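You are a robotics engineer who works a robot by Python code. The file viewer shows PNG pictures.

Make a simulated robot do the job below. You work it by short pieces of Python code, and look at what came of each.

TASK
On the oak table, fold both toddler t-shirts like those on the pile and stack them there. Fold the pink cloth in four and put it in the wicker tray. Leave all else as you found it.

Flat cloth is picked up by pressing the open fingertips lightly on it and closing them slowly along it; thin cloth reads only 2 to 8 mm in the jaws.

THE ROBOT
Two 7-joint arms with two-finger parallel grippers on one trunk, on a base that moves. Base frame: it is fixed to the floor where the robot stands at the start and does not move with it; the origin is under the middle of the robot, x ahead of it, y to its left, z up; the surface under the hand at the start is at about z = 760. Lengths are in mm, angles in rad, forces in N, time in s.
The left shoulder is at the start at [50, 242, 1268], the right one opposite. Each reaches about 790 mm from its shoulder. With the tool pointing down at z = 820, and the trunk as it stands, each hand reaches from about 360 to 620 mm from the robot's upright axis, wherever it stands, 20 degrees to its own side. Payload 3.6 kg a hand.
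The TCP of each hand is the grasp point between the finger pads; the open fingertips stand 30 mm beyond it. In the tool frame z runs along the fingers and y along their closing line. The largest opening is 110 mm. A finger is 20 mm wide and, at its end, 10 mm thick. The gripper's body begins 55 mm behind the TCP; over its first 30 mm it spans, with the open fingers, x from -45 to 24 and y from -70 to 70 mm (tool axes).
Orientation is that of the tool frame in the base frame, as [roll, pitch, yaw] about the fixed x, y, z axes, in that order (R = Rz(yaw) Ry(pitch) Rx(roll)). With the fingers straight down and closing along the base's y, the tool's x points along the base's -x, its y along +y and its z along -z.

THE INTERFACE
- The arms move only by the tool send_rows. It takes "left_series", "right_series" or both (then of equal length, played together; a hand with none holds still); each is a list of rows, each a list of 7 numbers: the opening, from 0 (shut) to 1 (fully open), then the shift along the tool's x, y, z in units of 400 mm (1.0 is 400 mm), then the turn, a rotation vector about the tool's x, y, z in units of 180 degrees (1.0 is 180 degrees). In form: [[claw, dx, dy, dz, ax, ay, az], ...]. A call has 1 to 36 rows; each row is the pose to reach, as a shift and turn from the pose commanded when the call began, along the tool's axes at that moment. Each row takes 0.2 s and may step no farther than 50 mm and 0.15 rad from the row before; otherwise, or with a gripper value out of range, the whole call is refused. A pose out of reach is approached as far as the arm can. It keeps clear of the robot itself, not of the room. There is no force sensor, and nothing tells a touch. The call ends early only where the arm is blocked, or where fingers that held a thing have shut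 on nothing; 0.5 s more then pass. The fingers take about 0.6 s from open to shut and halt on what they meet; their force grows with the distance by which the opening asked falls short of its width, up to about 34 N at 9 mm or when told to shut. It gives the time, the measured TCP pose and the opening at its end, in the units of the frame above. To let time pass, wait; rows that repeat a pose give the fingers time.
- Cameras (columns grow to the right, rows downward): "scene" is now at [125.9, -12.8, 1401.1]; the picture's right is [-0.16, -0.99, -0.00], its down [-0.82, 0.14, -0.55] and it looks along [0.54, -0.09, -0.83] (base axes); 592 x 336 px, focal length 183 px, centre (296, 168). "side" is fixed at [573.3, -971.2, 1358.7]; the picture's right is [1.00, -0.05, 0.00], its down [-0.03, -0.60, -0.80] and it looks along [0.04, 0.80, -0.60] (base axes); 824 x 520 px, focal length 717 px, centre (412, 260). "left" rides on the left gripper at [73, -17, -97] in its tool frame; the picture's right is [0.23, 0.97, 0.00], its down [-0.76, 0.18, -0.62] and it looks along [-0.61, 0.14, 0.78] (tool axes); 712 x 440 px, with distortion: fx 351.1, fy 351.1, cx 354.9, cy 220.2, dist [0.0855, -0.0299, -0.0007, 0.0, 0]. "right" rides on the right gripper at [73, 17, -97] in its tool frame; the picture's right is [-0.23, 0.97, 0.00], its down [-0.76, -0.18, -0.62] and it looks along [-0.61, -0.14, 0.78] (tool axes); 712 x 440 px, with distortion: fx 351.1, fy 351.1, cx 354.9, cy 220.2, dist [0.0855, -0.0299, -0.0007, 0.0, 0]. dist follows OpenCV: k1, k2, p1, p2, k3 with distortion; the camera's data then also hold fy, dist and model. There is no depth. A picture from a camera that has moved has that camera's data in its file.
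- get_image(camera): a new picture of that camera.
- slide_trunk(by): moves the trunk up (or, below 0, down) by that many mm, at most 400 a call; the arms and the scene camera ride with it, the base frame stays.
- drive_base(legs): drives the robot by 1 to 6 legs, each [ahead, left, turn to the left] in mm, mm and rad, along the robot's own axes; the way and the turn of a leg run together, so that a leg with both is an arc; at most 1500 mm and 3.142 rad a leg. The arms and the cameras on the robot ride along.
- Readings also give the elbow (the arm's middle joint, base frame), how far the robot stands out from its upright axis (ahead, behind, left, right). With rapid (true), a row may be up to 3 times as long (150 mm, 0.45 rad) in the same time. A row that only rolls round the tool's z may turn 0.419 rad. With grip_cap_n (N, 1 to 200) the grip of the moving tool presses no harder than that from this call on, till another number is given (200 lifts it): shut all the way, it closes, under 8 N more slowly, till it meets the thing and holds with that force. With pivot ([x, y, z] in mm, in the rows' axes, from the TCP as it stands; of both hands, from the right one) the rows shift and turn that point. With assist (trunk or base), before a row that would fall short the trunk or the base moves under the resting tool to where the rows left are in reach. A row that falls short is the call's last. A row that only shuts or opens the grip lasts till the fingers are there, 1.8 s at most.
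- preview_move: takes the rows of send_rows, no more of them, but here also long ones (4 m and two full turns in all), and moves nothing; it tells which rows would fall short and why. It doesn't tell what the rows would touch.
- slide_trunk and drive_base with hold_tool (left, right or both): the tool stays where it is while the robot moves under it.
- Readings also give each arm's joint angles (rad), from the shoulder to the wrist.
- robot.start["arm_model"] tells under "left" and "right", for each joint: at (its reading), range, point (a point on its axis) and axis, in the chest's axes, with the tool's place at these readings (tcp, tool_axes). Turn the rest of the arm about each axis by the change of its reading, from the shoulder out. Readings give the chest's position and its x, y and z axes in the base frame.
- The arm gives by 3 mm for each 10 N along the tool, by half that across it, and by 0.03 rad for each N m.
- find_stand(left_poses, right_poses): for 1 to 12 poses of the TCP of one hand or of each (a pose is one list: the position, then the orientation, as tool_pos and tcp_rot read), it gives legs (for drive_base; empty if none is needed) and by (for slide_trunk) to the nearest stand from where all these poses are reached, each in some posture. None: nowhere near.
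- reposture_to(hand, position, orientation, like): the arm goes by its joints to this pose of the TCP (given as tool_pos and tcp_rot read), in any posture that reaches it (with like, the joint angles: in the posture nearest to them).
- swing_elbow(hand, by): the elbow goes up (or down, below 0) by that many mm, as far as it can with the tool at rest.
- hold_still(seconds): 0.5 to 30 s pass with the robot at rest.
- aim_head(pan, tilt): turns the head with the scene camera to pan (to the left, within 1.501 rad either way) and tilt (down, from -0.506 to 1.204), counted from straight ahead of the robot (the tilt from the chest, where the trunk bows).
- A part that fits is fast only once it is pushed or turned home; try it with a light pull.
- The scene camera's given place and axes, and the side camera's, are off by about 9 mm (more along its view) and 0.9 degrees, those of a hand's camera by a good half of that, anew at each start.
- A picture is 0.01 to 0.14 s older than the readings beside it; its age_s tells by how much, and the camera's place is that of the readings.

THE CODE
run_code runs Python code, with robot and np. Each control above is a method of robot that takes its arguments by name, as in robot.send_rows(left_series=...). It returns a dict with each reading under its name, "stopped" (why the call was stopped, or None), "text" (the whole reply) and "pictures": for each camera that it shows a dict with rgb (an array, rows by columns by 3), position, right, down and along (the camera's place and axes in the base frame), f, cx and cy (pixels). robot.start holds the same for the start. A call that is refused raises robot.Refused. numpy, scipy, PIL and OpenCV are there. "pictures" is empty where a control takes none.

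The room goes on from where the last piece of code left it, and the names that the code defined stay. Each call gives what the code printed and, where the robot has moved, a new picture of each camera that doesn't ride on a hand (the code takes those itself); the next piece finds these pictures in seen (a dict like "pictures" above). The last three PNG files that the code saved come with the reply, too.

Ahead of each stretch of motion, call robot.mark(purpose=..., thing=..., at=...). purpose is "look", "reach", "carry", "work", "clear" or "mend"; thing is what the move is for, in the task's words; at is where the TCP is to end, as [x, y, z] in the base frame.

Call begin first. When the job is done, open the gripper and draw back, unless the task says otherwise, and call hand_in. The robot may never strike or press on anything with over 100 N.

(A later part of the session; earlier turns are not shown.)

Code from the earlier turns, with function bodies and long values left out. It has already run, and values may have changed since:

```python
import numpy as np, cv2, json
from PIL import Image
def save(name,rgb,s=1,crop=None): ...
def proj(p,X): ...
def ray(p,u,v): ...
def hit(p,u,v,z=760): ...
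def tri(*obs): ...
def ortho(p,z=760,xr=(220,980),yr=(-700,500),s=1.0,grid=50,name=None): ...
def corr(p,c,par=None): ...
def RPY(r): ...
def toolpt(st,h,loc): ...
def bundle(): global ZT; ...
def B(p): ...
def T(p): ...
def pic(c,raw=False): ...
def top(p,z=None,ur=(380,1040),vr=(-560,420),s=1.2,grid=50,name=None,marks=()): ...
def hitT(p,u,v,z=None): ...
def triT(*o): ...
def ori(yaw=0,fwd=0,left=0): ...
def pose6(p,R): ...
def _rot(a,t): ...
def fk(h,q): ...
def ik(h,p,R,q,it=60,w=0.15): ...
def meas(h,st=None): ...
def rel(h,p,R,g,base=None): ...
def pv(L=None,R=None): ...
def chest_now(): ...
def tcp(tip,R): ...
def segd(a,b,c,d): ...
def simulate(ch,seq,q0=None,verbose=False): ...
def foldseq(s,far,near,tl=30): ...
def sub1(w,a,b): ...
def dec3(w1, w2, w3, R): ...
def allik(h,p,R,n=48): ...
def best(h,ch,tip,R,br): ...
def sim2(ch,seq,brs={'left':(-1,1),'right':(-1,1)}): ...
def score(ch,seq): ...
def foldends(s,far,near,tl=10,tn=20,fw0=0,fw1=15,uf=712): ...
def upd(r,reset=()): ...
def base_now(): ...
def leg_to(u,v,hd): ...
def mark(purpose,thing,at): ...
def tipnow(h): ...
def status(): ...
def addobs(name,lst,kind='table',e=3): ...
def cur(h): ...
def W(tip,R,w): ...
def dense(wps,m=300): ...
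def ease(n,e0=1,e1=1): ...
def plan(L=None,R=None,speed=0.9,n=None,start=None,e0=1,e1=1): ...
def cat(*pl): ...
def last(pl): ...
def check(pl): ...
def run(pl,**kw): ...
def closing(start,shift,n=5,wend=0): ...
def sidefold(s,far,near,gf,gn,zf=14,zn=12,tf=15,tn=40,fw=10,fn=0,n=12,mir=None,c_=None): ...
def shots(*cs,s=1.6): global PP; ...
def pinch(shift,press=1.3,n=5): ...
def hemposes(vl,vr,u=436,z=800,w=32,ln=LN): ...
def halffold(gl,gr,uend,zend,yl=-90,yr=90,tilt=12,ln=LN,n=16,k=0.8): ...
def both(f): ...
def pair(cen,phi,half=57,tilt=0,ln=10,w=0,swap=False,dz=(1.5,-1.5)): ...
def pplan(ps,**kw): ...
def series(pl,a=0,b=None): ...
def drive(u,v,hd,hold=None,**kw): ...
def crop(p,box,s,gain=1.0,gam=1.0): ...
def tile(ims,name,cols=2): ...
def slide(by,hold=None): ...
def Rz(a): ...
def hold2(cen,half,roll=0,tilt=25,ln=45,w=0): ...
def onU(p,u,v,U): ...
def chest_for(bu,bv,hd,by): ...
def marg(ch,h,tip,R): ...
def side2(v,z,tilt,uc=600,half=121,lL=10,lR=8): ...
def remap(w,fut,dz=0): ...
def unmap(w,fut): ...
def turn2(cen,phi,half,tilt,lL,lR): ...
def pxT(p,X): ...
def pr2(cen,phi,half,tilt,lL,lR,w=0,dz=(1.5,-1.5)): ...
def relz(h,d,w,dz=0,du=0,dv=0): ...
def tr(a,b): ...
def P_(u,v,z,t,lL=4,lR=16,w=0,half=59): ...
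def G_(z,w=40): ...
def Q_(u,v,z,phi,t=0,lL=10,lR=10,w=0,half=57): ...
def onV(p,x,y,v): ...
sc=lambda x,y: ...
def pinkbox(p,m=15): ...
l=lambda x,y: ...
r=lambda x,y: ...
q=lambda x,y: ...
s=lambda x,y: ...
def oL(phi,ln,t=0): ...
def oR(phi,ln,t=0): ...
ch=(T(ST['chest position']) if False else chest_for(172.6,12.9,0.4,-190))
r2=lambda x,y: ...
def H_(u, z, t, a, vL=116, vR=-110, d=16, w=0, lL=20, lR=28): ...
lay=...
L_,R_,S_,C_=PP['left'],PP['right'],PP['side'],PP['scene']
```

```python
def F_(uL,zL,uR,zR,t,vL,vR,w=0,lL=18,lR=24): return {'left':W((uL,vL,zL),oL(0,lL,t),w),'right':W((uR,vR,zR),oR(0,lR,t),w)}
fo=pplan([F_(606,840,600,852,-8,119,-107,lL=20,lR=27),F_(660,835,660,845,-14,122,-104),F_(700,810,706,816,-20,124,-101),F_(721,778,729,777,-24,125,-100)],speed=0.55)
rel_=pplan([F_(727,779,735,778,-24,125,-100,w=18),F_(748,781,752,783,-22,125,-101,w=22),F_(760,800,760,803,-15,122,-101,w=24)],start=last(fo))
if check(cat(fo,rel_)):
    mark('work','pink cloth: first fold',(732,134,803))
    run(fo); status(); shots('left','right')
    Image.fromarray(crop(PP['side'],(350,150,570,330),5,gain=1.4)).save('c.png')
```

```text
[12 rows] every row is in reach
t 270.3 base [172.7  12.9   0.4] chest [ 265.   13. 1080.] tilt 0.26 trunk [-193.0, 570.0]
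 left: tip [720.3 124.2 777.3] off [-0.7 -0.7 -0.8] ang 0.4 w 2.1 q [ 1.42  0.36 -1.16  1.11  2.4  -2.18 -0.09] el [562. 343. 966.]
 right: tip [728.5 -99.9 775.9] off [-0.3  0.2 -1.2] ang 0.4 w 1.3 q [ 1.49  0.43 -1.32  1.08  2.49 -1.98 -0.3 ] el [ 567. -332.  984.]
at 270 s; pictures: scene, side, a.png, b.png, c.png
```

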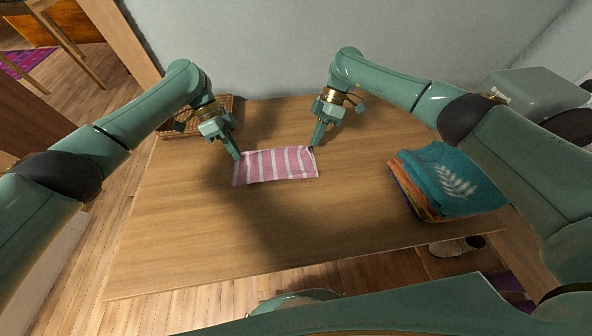

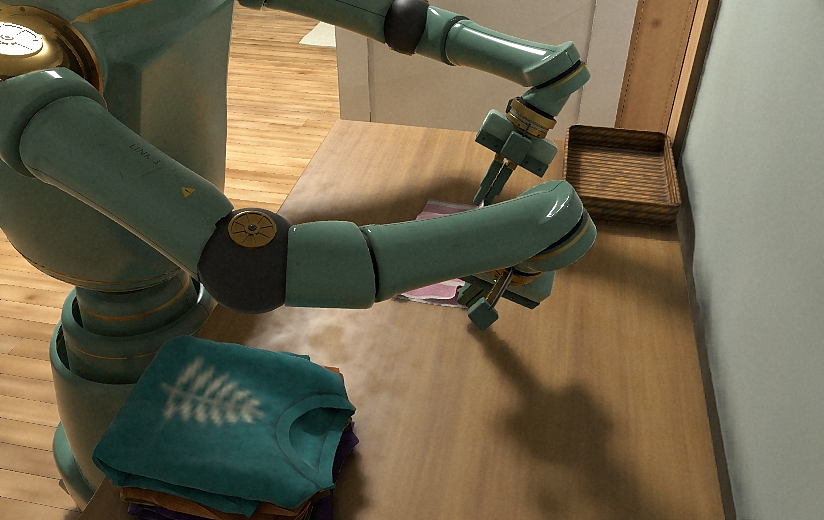

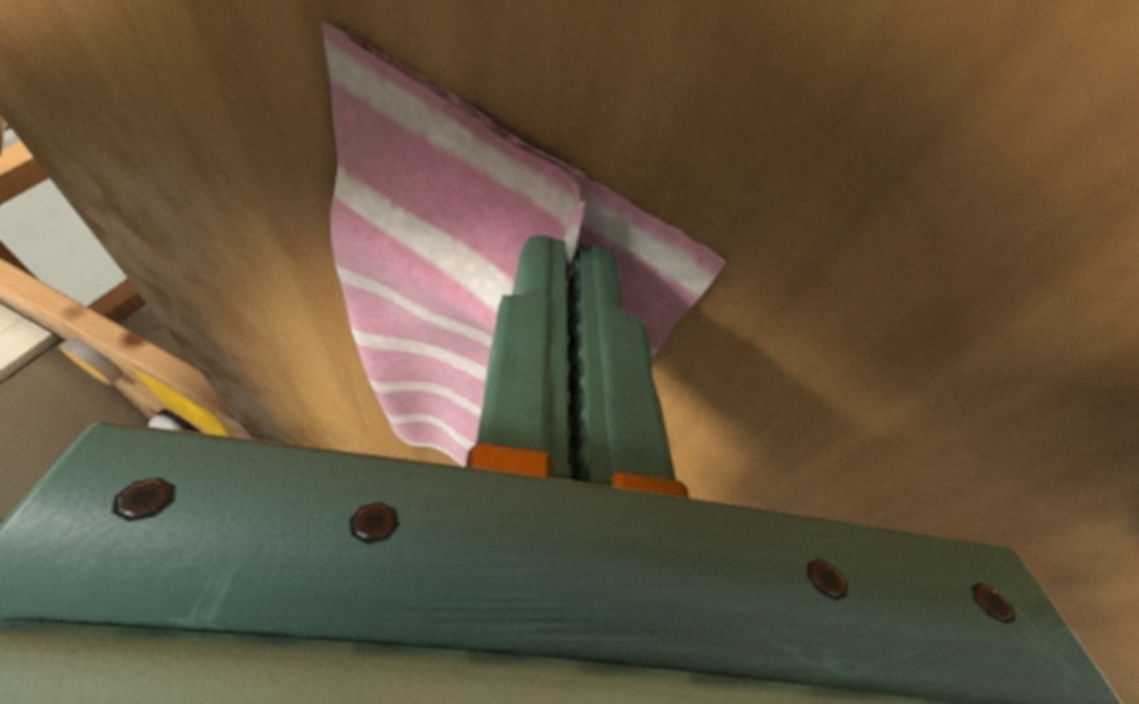

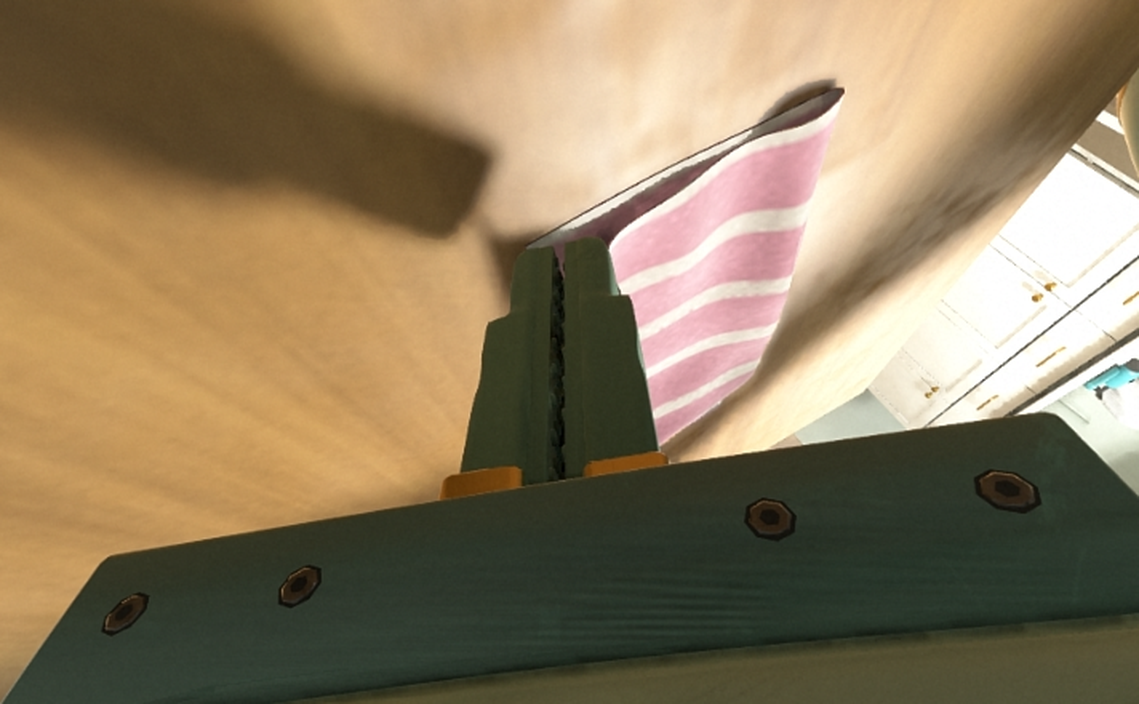

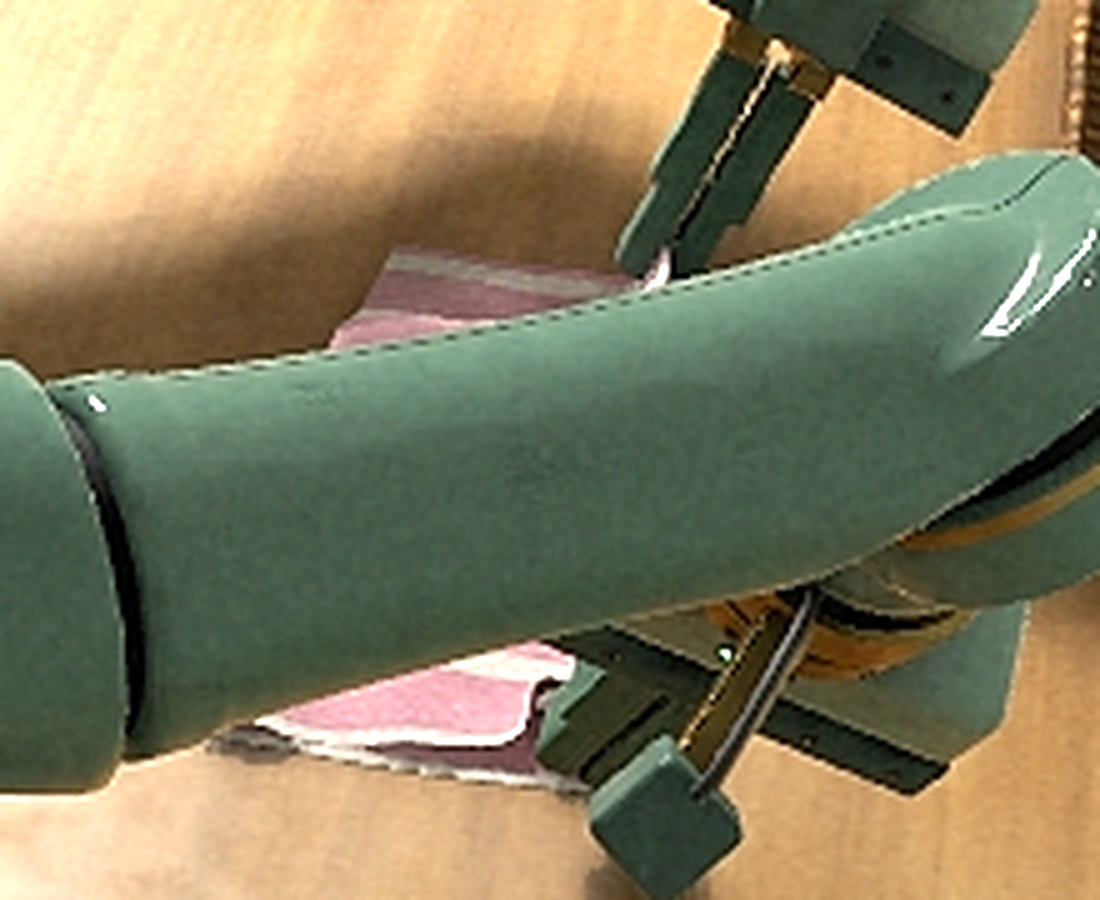

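```python
L_,R_,S_,C_=PP['left'],PP['right'],PP['side'],PP['scene']
print('fold left',[hitT(L_,323/1.6,22/1.6,z).round(0) for z in (759,763)],'corner',hitT(L_,725/1.6,261/1.6,759).round(0))
print('fold right',[hitT(R_,843/1.6,90/1.6,z).round(0) for z in (761,766)],triT((R_,843/1.6,90/1.6),(L_,405/1.6,443/1.6)))
print('top layer right edge',[hitT(R_,x/1.6,y/1.6,761).round(0) for x,y in((780,131),(720,160),(660,205))],'bottom',[hitT(R_,x/1.6,y/1.6,759).round(0) for x,y in((740,133),(640,182),(530,244))])
im=top(C_,ur=(580,790),vr=(-140,180),s=3.6,grid=20); Image.fromarray(np.clip(im*1.3,0,255).astype(np.uint8)).save('a.png')
```

```text
fold left [array([633., 147., 759.]), array([637., 150., 763.])] corner [754. 135. 759.]
fold right [array([628., -93., 761.]), array([635., -99., 766.])] (array([ 637.3, -101. ,  766.6]), array([0.9, 0.9]))
top layer right edge [array([650., -90., 761.]), array([671., -91., 761.]), array([692., -86., 761.])] bottom [array([663., -96., 759.]), array([697., -97., 759.]), array([733., -96., 759.])]
at 270 s; pictures: a.png
```

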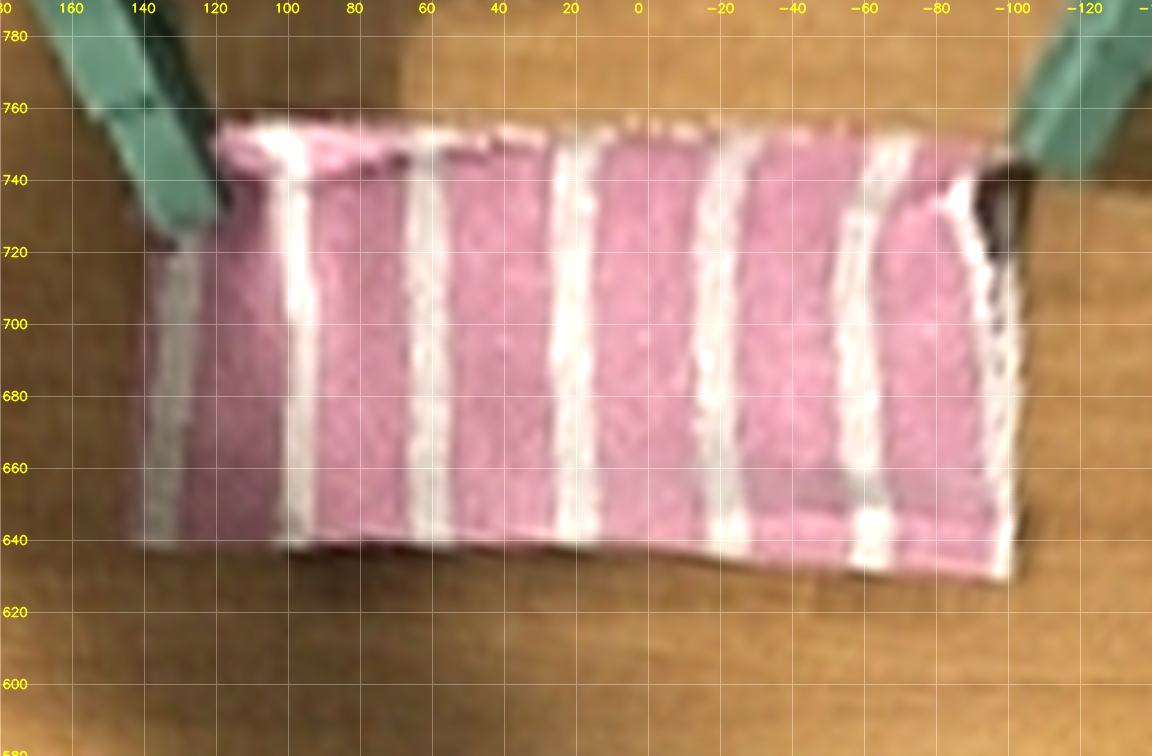

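```python
def E_(uL,uR,v,z,t=0,w=0,lL=0,lR=28,phi=-90,dzR=0):
    Z_=Rz(phi); return {'left':W((uL,v,z),Z_@ori(-90,t,-lL),w),'right':W((uR,v,z+dzR),Z_@ori(90,t,lR),w)}
for v,z,t in((-85,764,0),(-40,850,3),(80,850,8),(133,778,10),(150,790,10)):
    d=E_(730,648,v,z,t); print(v,marg(ch,'left',*d['left'][:2]),marg(ch,'right',*d['right'][:2]))
r1=pplan([F_(726,779,734,778,-24,125,-100,w=18),F_(745,782,750,784,-22,125,-101,w=22),F_(757,803,758,806,-15,120,-101,w=24)],n=4,e1=0)
r2_=pplan([{'left':W((752,70,838),ori(-120,-5,-8),26),'right':W((705,-105,838),ori(50,12,16),26)},
           {'left':W((738,-20,838),ori(-160,0,-2),26),'right':W((660,-92,830),ori(14,25,5),26)},
           E_(730,650,-80,808,w=26)],start=last(r1),e0=0)
pl=cat(r1,r2_)
if check(pl):
    mark('reach','pink cloth right end',(728,-85,794))
    run(pl); status(); shots('left','right')
    Image.fromarray(crop(PP['side'],(350,150,570,330),5,gain=1.4)).save('c.png')
```

```text
-85 0.5 2.2
-40 1.3 1.8
80 2.5 1.1
133 3.0 0.5
150 3.0 0.3
[18 rows] every row is in reach
t 274.4 base [172.7  12.9   0.4] chest [ 265.   13. 1080.] tilt 0.26 trunk [-193.0, 570.0]
 left: tip [729.8 -80.3 806.8] off [-0.1 -0.5 -1.2] ang 0.5 w 27.0 q [ 1.48 -0.26 -1.1   0.93  1.75 -2.24 -1.31] el [564. 152. 984.]
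 right: tip [649.9 -80.4 807.1] off [-0.1 -0.4 -0.9] ang 0.2 w 24.5 q [ 1.68  0.56 -1.68  2.26  1.49 -1.93  2.37] el [ 563. -367. 1027.]
at 274 s; pictures: scene, side, a.png, b.png, c.png
```

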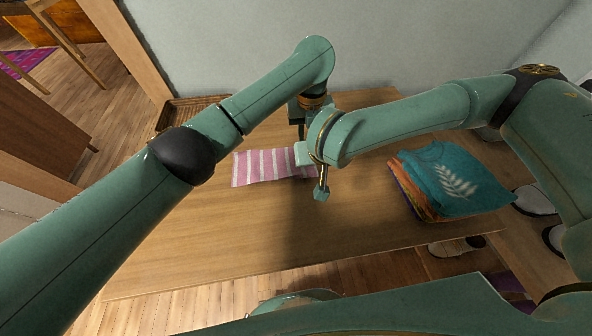

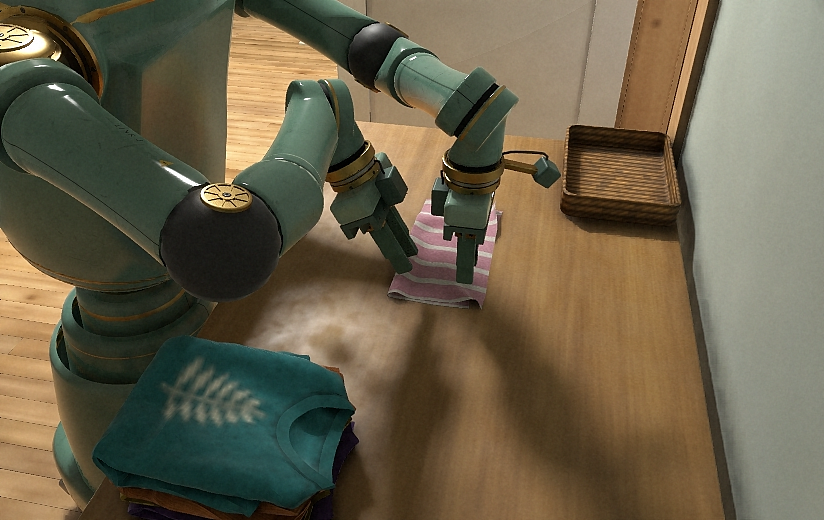

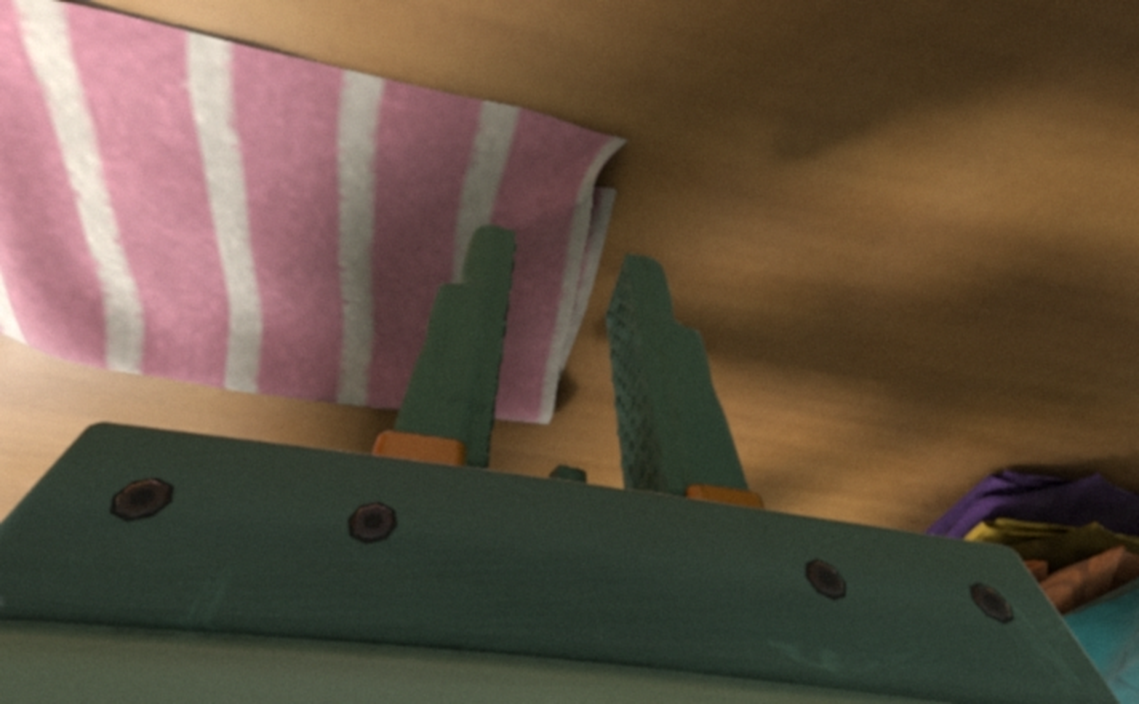

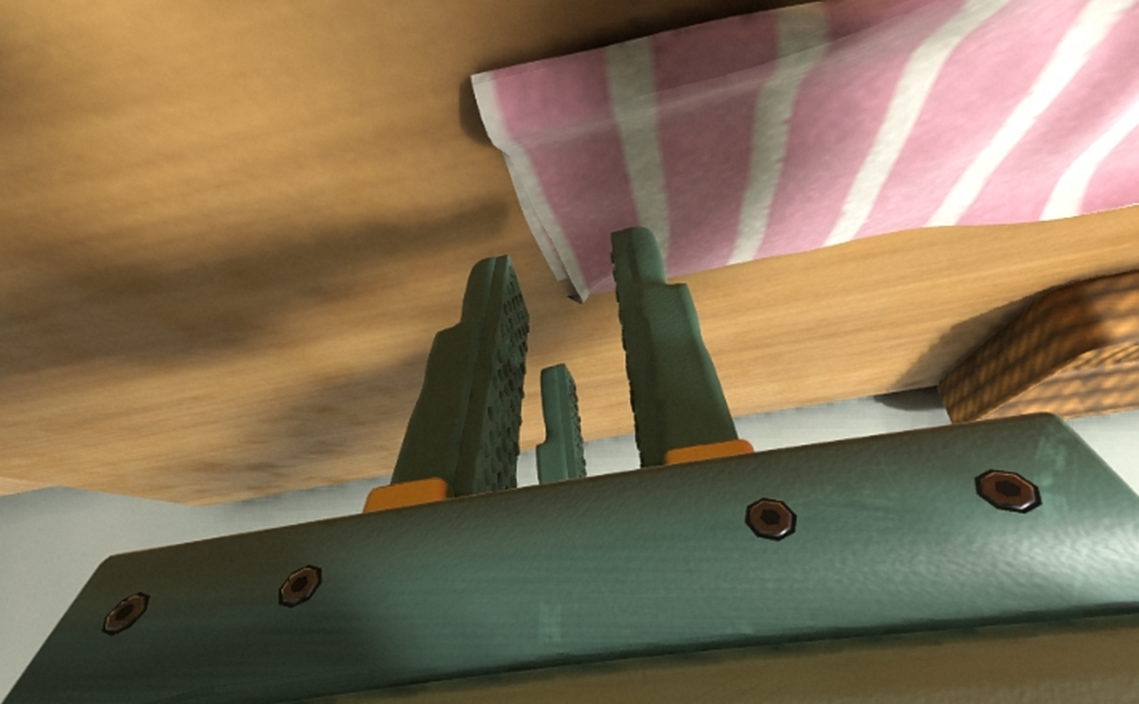

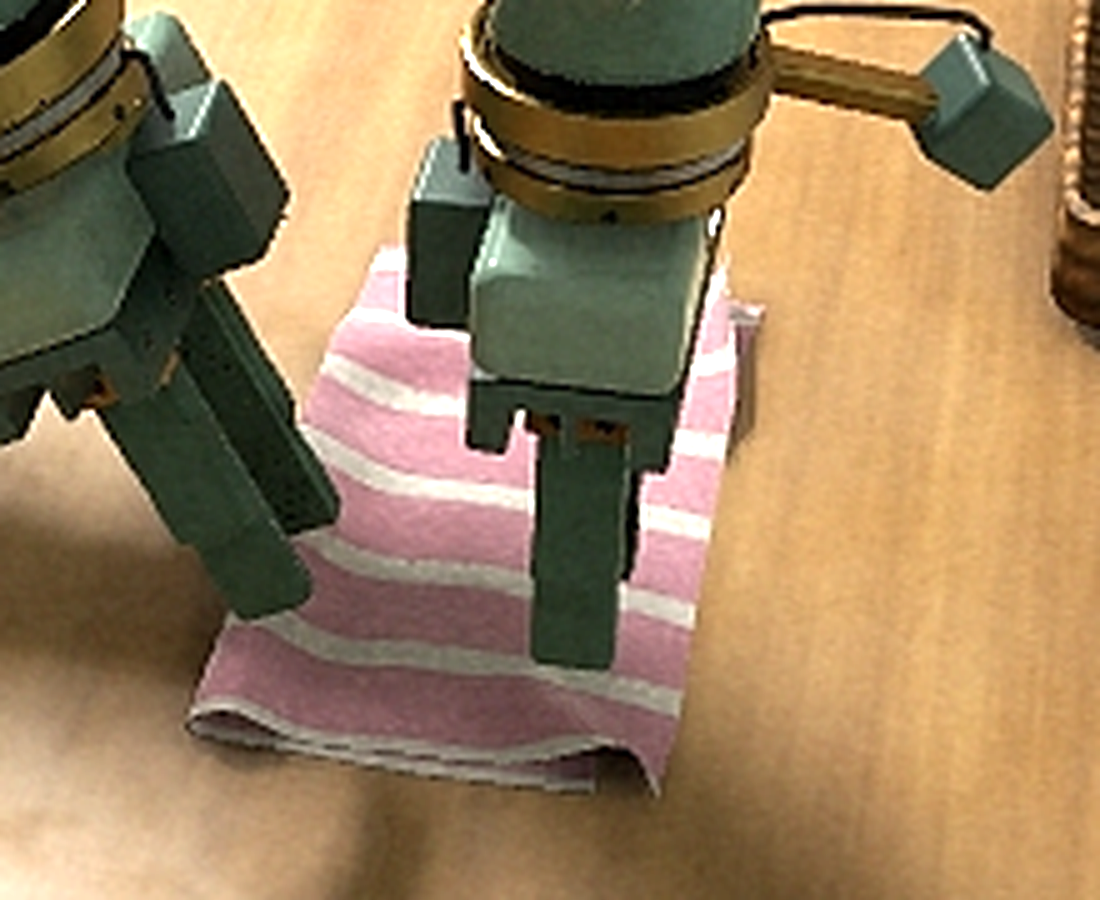

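```python
L_,R_,S_,C_=PP['left'],PP['right'],PP['side'],PP['scene']
top(L_,ur=(600,790),vr=(-130,100),s=4.4,grid=10,name='a.png',z=760)
im=top(C_,ur=(580,790),vr=(-140,180),s=3.6,grid=20); Image.fromarray(np.clip(im*1.2,0,255).astype(np.uint8)).save('b.png')
top(S_,ur=(580,790),vr=(-140,180),s=3.6,grid=20,name='c.png',z=759)
print('top corner',tr((626,140),(583,302)),'bottom corner',hitT(L_,615/1.6,189/1.6,758.5),hitT(R_,557/1.6,280/1.6,758.5),'fold',tr((549,423),(472,75)))
```

```text
top corner (array([752.8, -91.8, 761.8]), array([1.6, 1.6])) bottom corner [736.10407401 -94.9137108  758.5       ] [734.27757685 -98.12271003 758.5       ] fold (array([626.2, -95.8, 759.9]), array([0.2, 0.2]))
at 274 s; pictures: a.png, b.png, c.png
```

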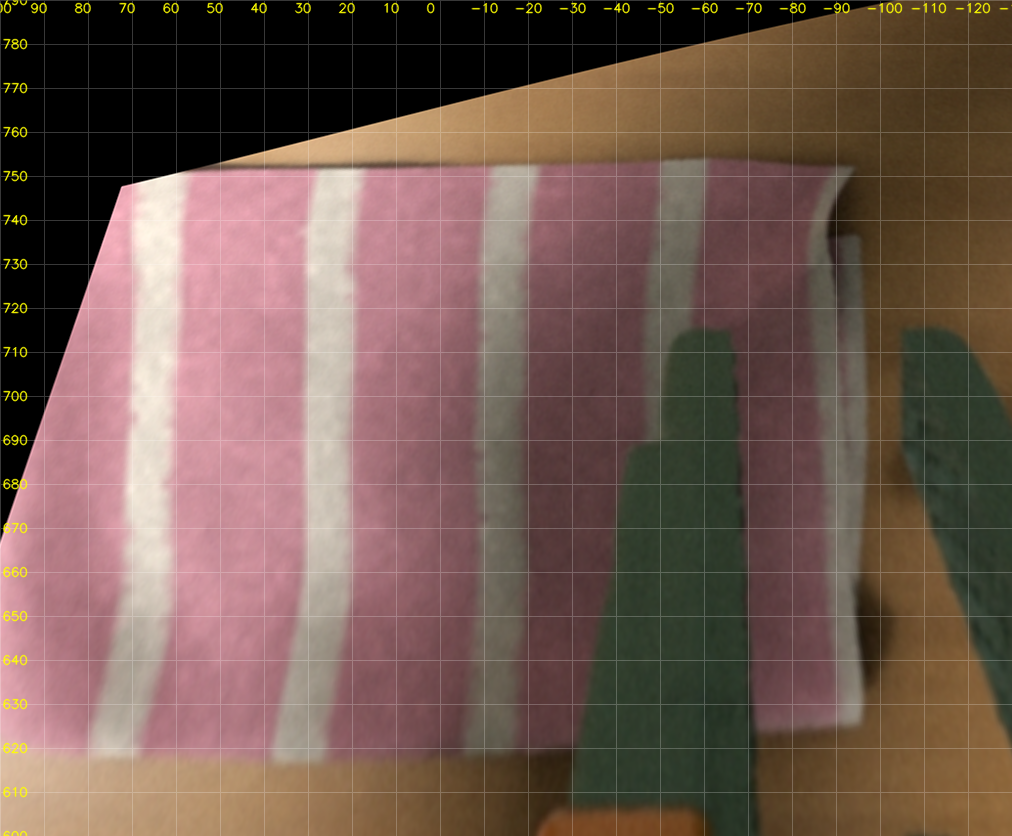

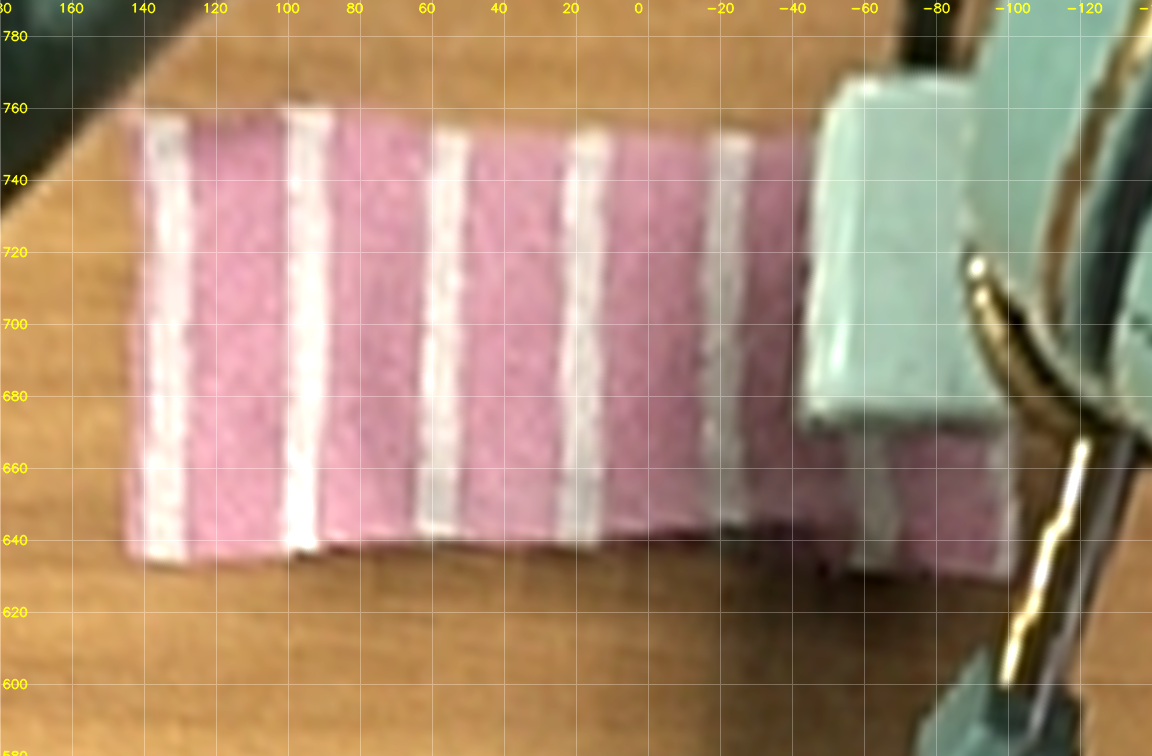

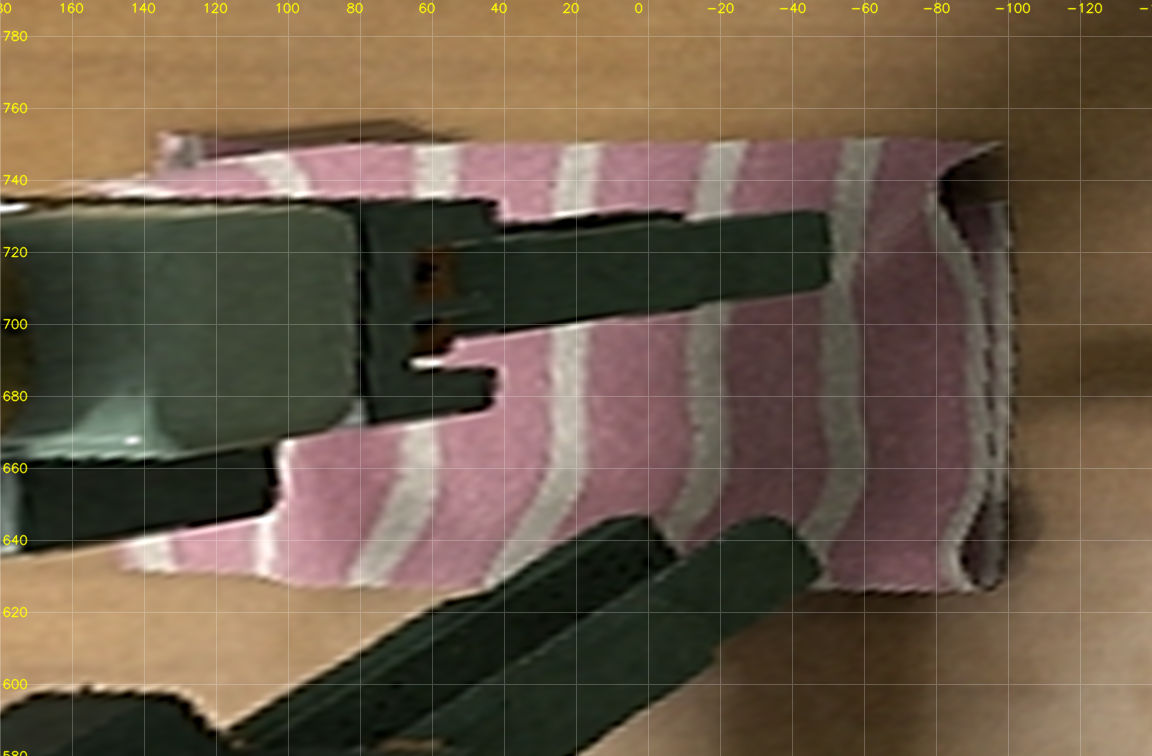

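```python
pl=pplan([E_(724,646,-76,780,t=-3,w=30),E_(723,645,-75,759.5,t=-3,w=30,dzR=2)],n=4)
if check(pl):
    run(pl); status(); shots('left','right')
    Image.fromarray(crop(PP['side'],(370,250,510,330),8,gain=1.4)).save('c.png')
```

```text
[4 rows] every row is in reach
t 275.5 base [172.7  12.9   0.4] chest [ 264.   13. 1080.] tilt 0.259 trunk [-193.0, 570.0]
 left: tip [722.8 -75.5 762.4] off [-0.3 -0.5  2.9] ang 0.3 w 29.8 q [ 1.4  -0.27 -1.15  0.9   1.64 -2.16 -1.37] el [555. 148. 964.]
 right: tip [646.  -74.6 764.5] off [0.9 0.4 3. ] ang 0.3 w 29.6 q [ 1.54  0.58 -1.71  2.23  1.27 -1.83  2.31] el [ 551. -373.  991.]
at 276 s; pictures: scene, side, a.png, b.png, c.png
```

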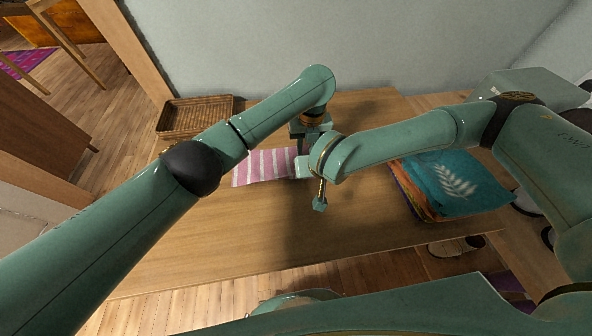

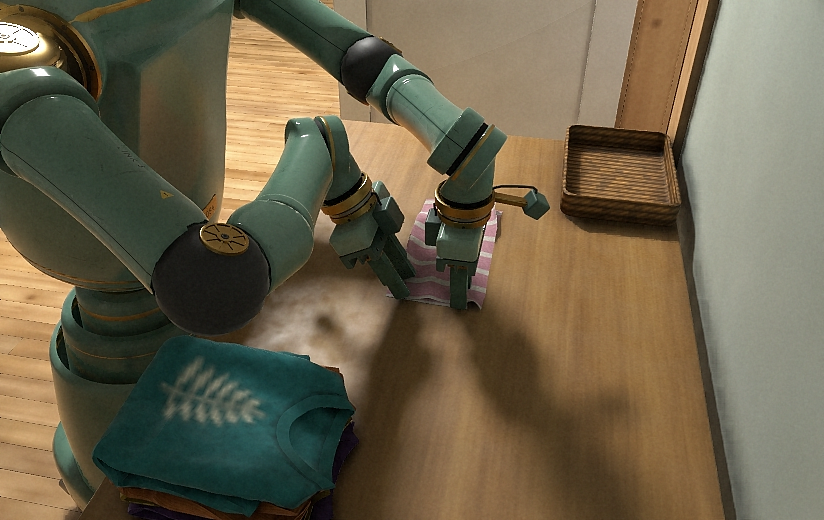

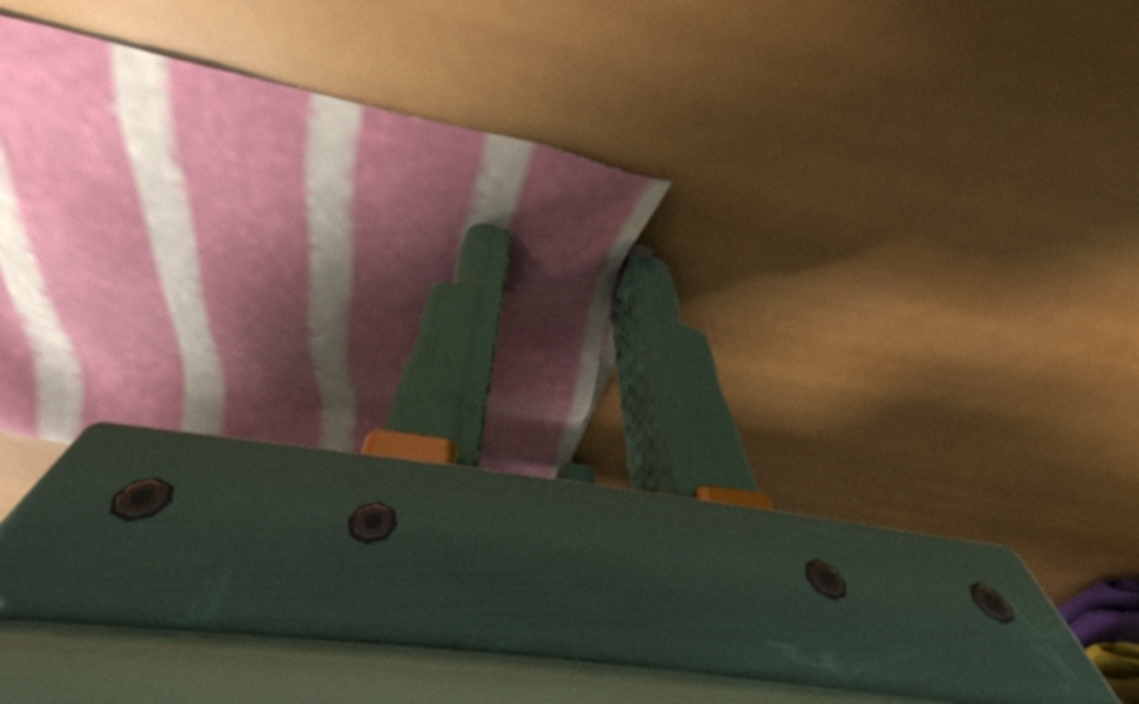

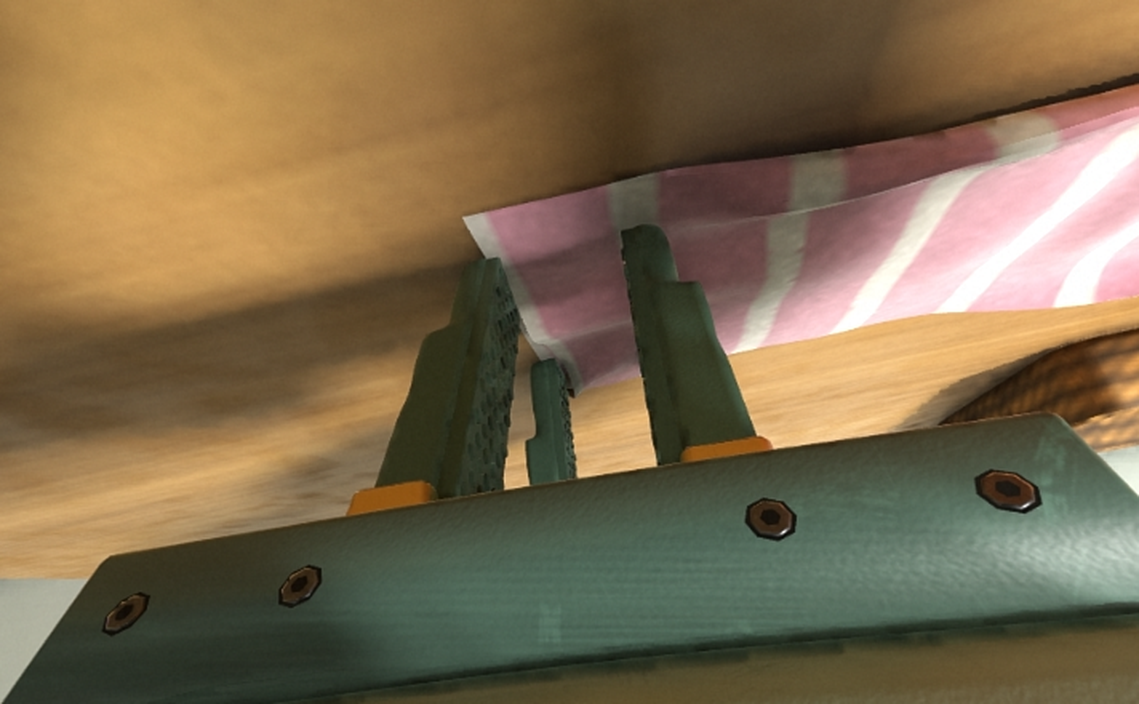

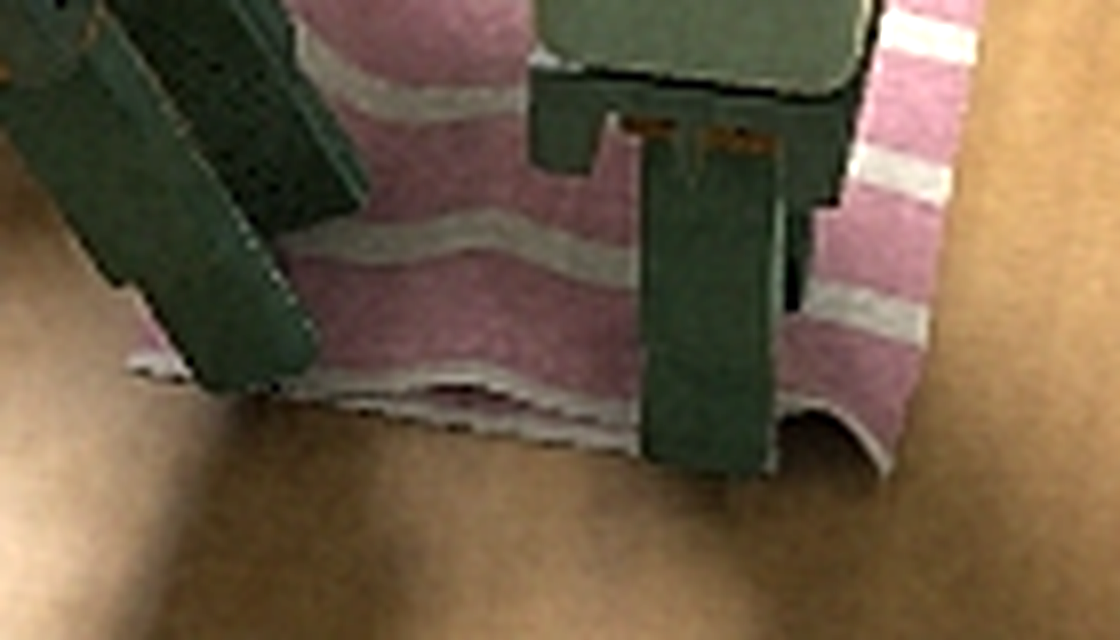

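```python
pinch({'left':(0,8,0),'right':(0,8,0)},press=1.6,n=6); status(); shots('left','right')
Image.fromarray(crop(PP['side'],(370,250,510,330),8,gain=1.4)).save('c.png')
```

```text
{'left': 1.7, 'right': 0.0}
t 282.2 base [172.7  12.9   0.4] chest [ 264.   13. 1080.] tilt 0.259 trunk [-193.0, 570.0]
 left: tip [722.2 -68.  762.1] off [-0.7 -0.8  1.3] ang 0.4 w 1.7 q [ 1.4  -0.24 -1.14  0.95  1.66 -2.18 -1.35] el [556. 157. 960.]
 right: tip [645.2 -66.8 764.1] off [0.  0.3 1.1] ang 0.4 w 0.0 q [ 1.55  0.55 -1.72  2.22  1.28 -1.84  2.34] el [ 556. -364.  993.]
at 282 s; pictures: scene, side, a.png, b.png, c.png
```

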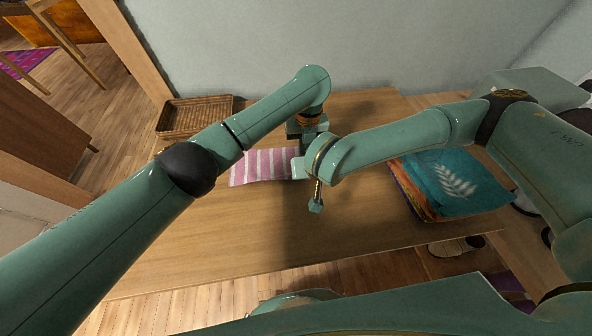

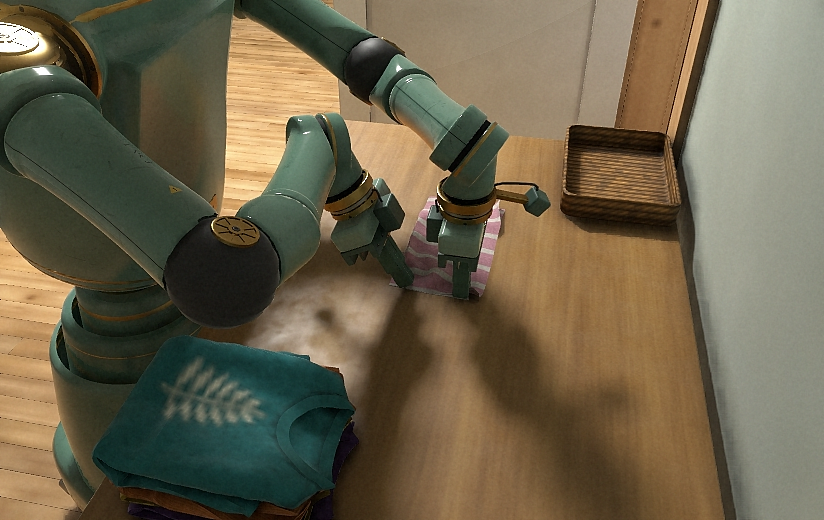

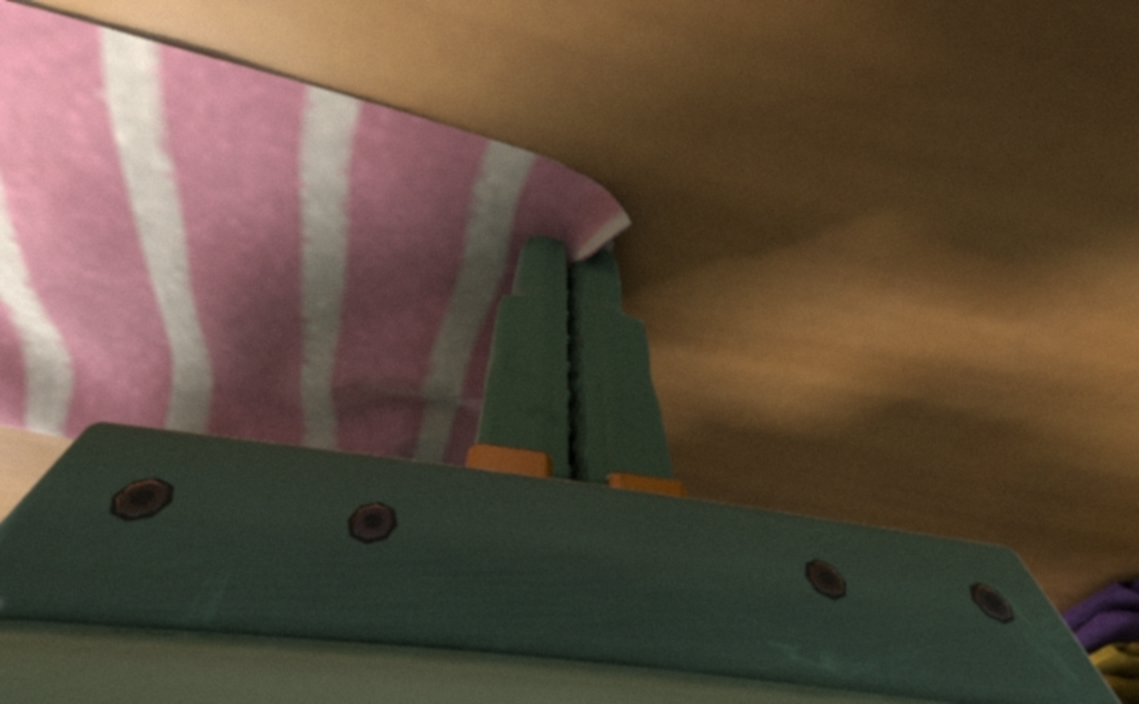

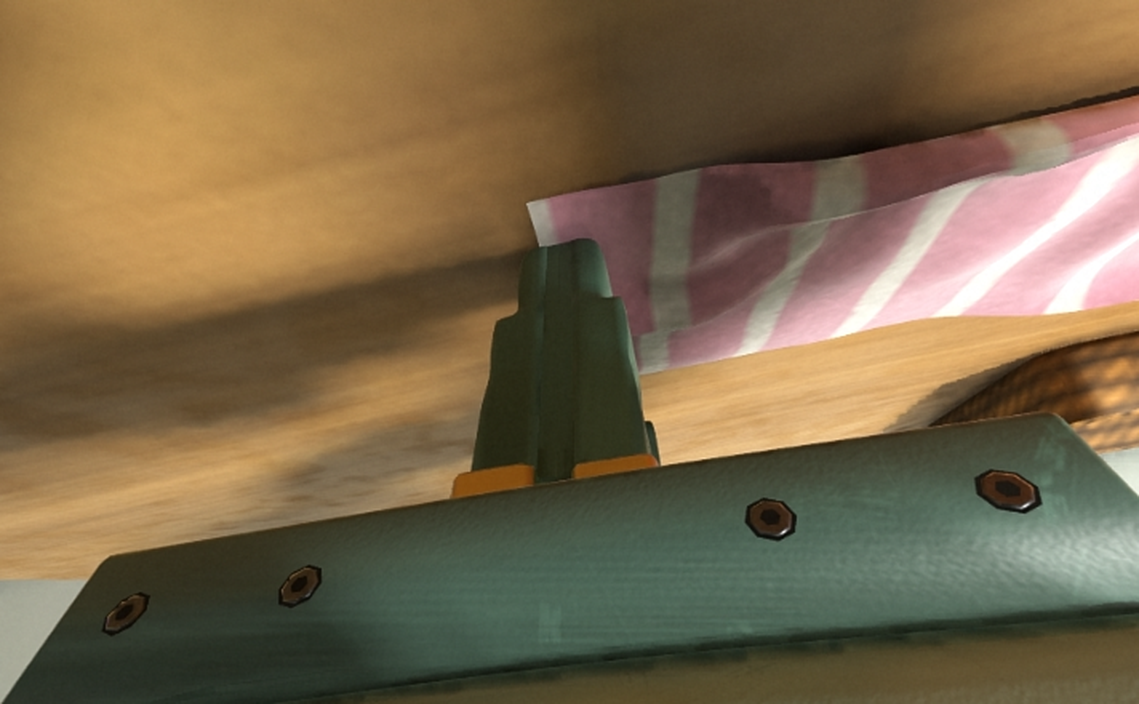

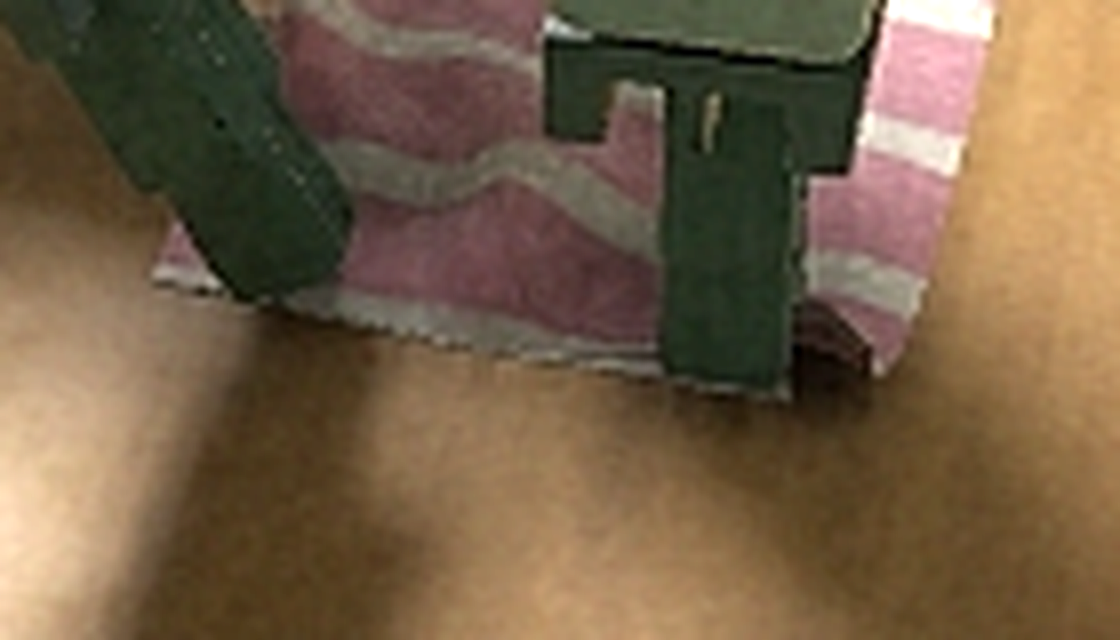

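```python
RLv=Rz(-90)@ori(-90,0,0); RRv=Rz(-90)@ori(90,0,28)
pl=plan(L=[W((716,-68,785),RLv,0),W((692,-68,822),RLv,0)],R=[W((640,-70,785),RRv,0),W((606,-84,812),RRv,32)],n=4)
if check(pl):
    mark('mend','pink cloth: even the layers and pinch again',(707,-68,797))
    run(pl); status(); shots('left','right')
    Image.fromarray(crop(PP['side'],(340,170,540,330),6,gain=1.4)).save('c.png')
```

```text
[4 rows] every row is in reach
t 283.5 base [172.7  12.9   0.4] chest [ 265.   13. 1080.] tilt 0.26 trunk [-193.0, 570.0]
 left: tip [691.4 -67.8 821.1] off [-0.5  0.2 -0.9] ang 0.3 w 1.7 q [ 1.46 -0.14 -1.16  1.24  1.93 -2.36 -1.04] el [571. 187. 976.]
 right: tip [606.4 -83.8 811.6] off [ 0.5  0.2 -0.4] ang 0.2 w 31.9 q [ 1.7   0.55 -1.74  2.41  1.54 -2.03  2.56] el [ 565. -365. 1035.]
at 284 s; pictures: scene, side, a.png, b.png, c.png
```

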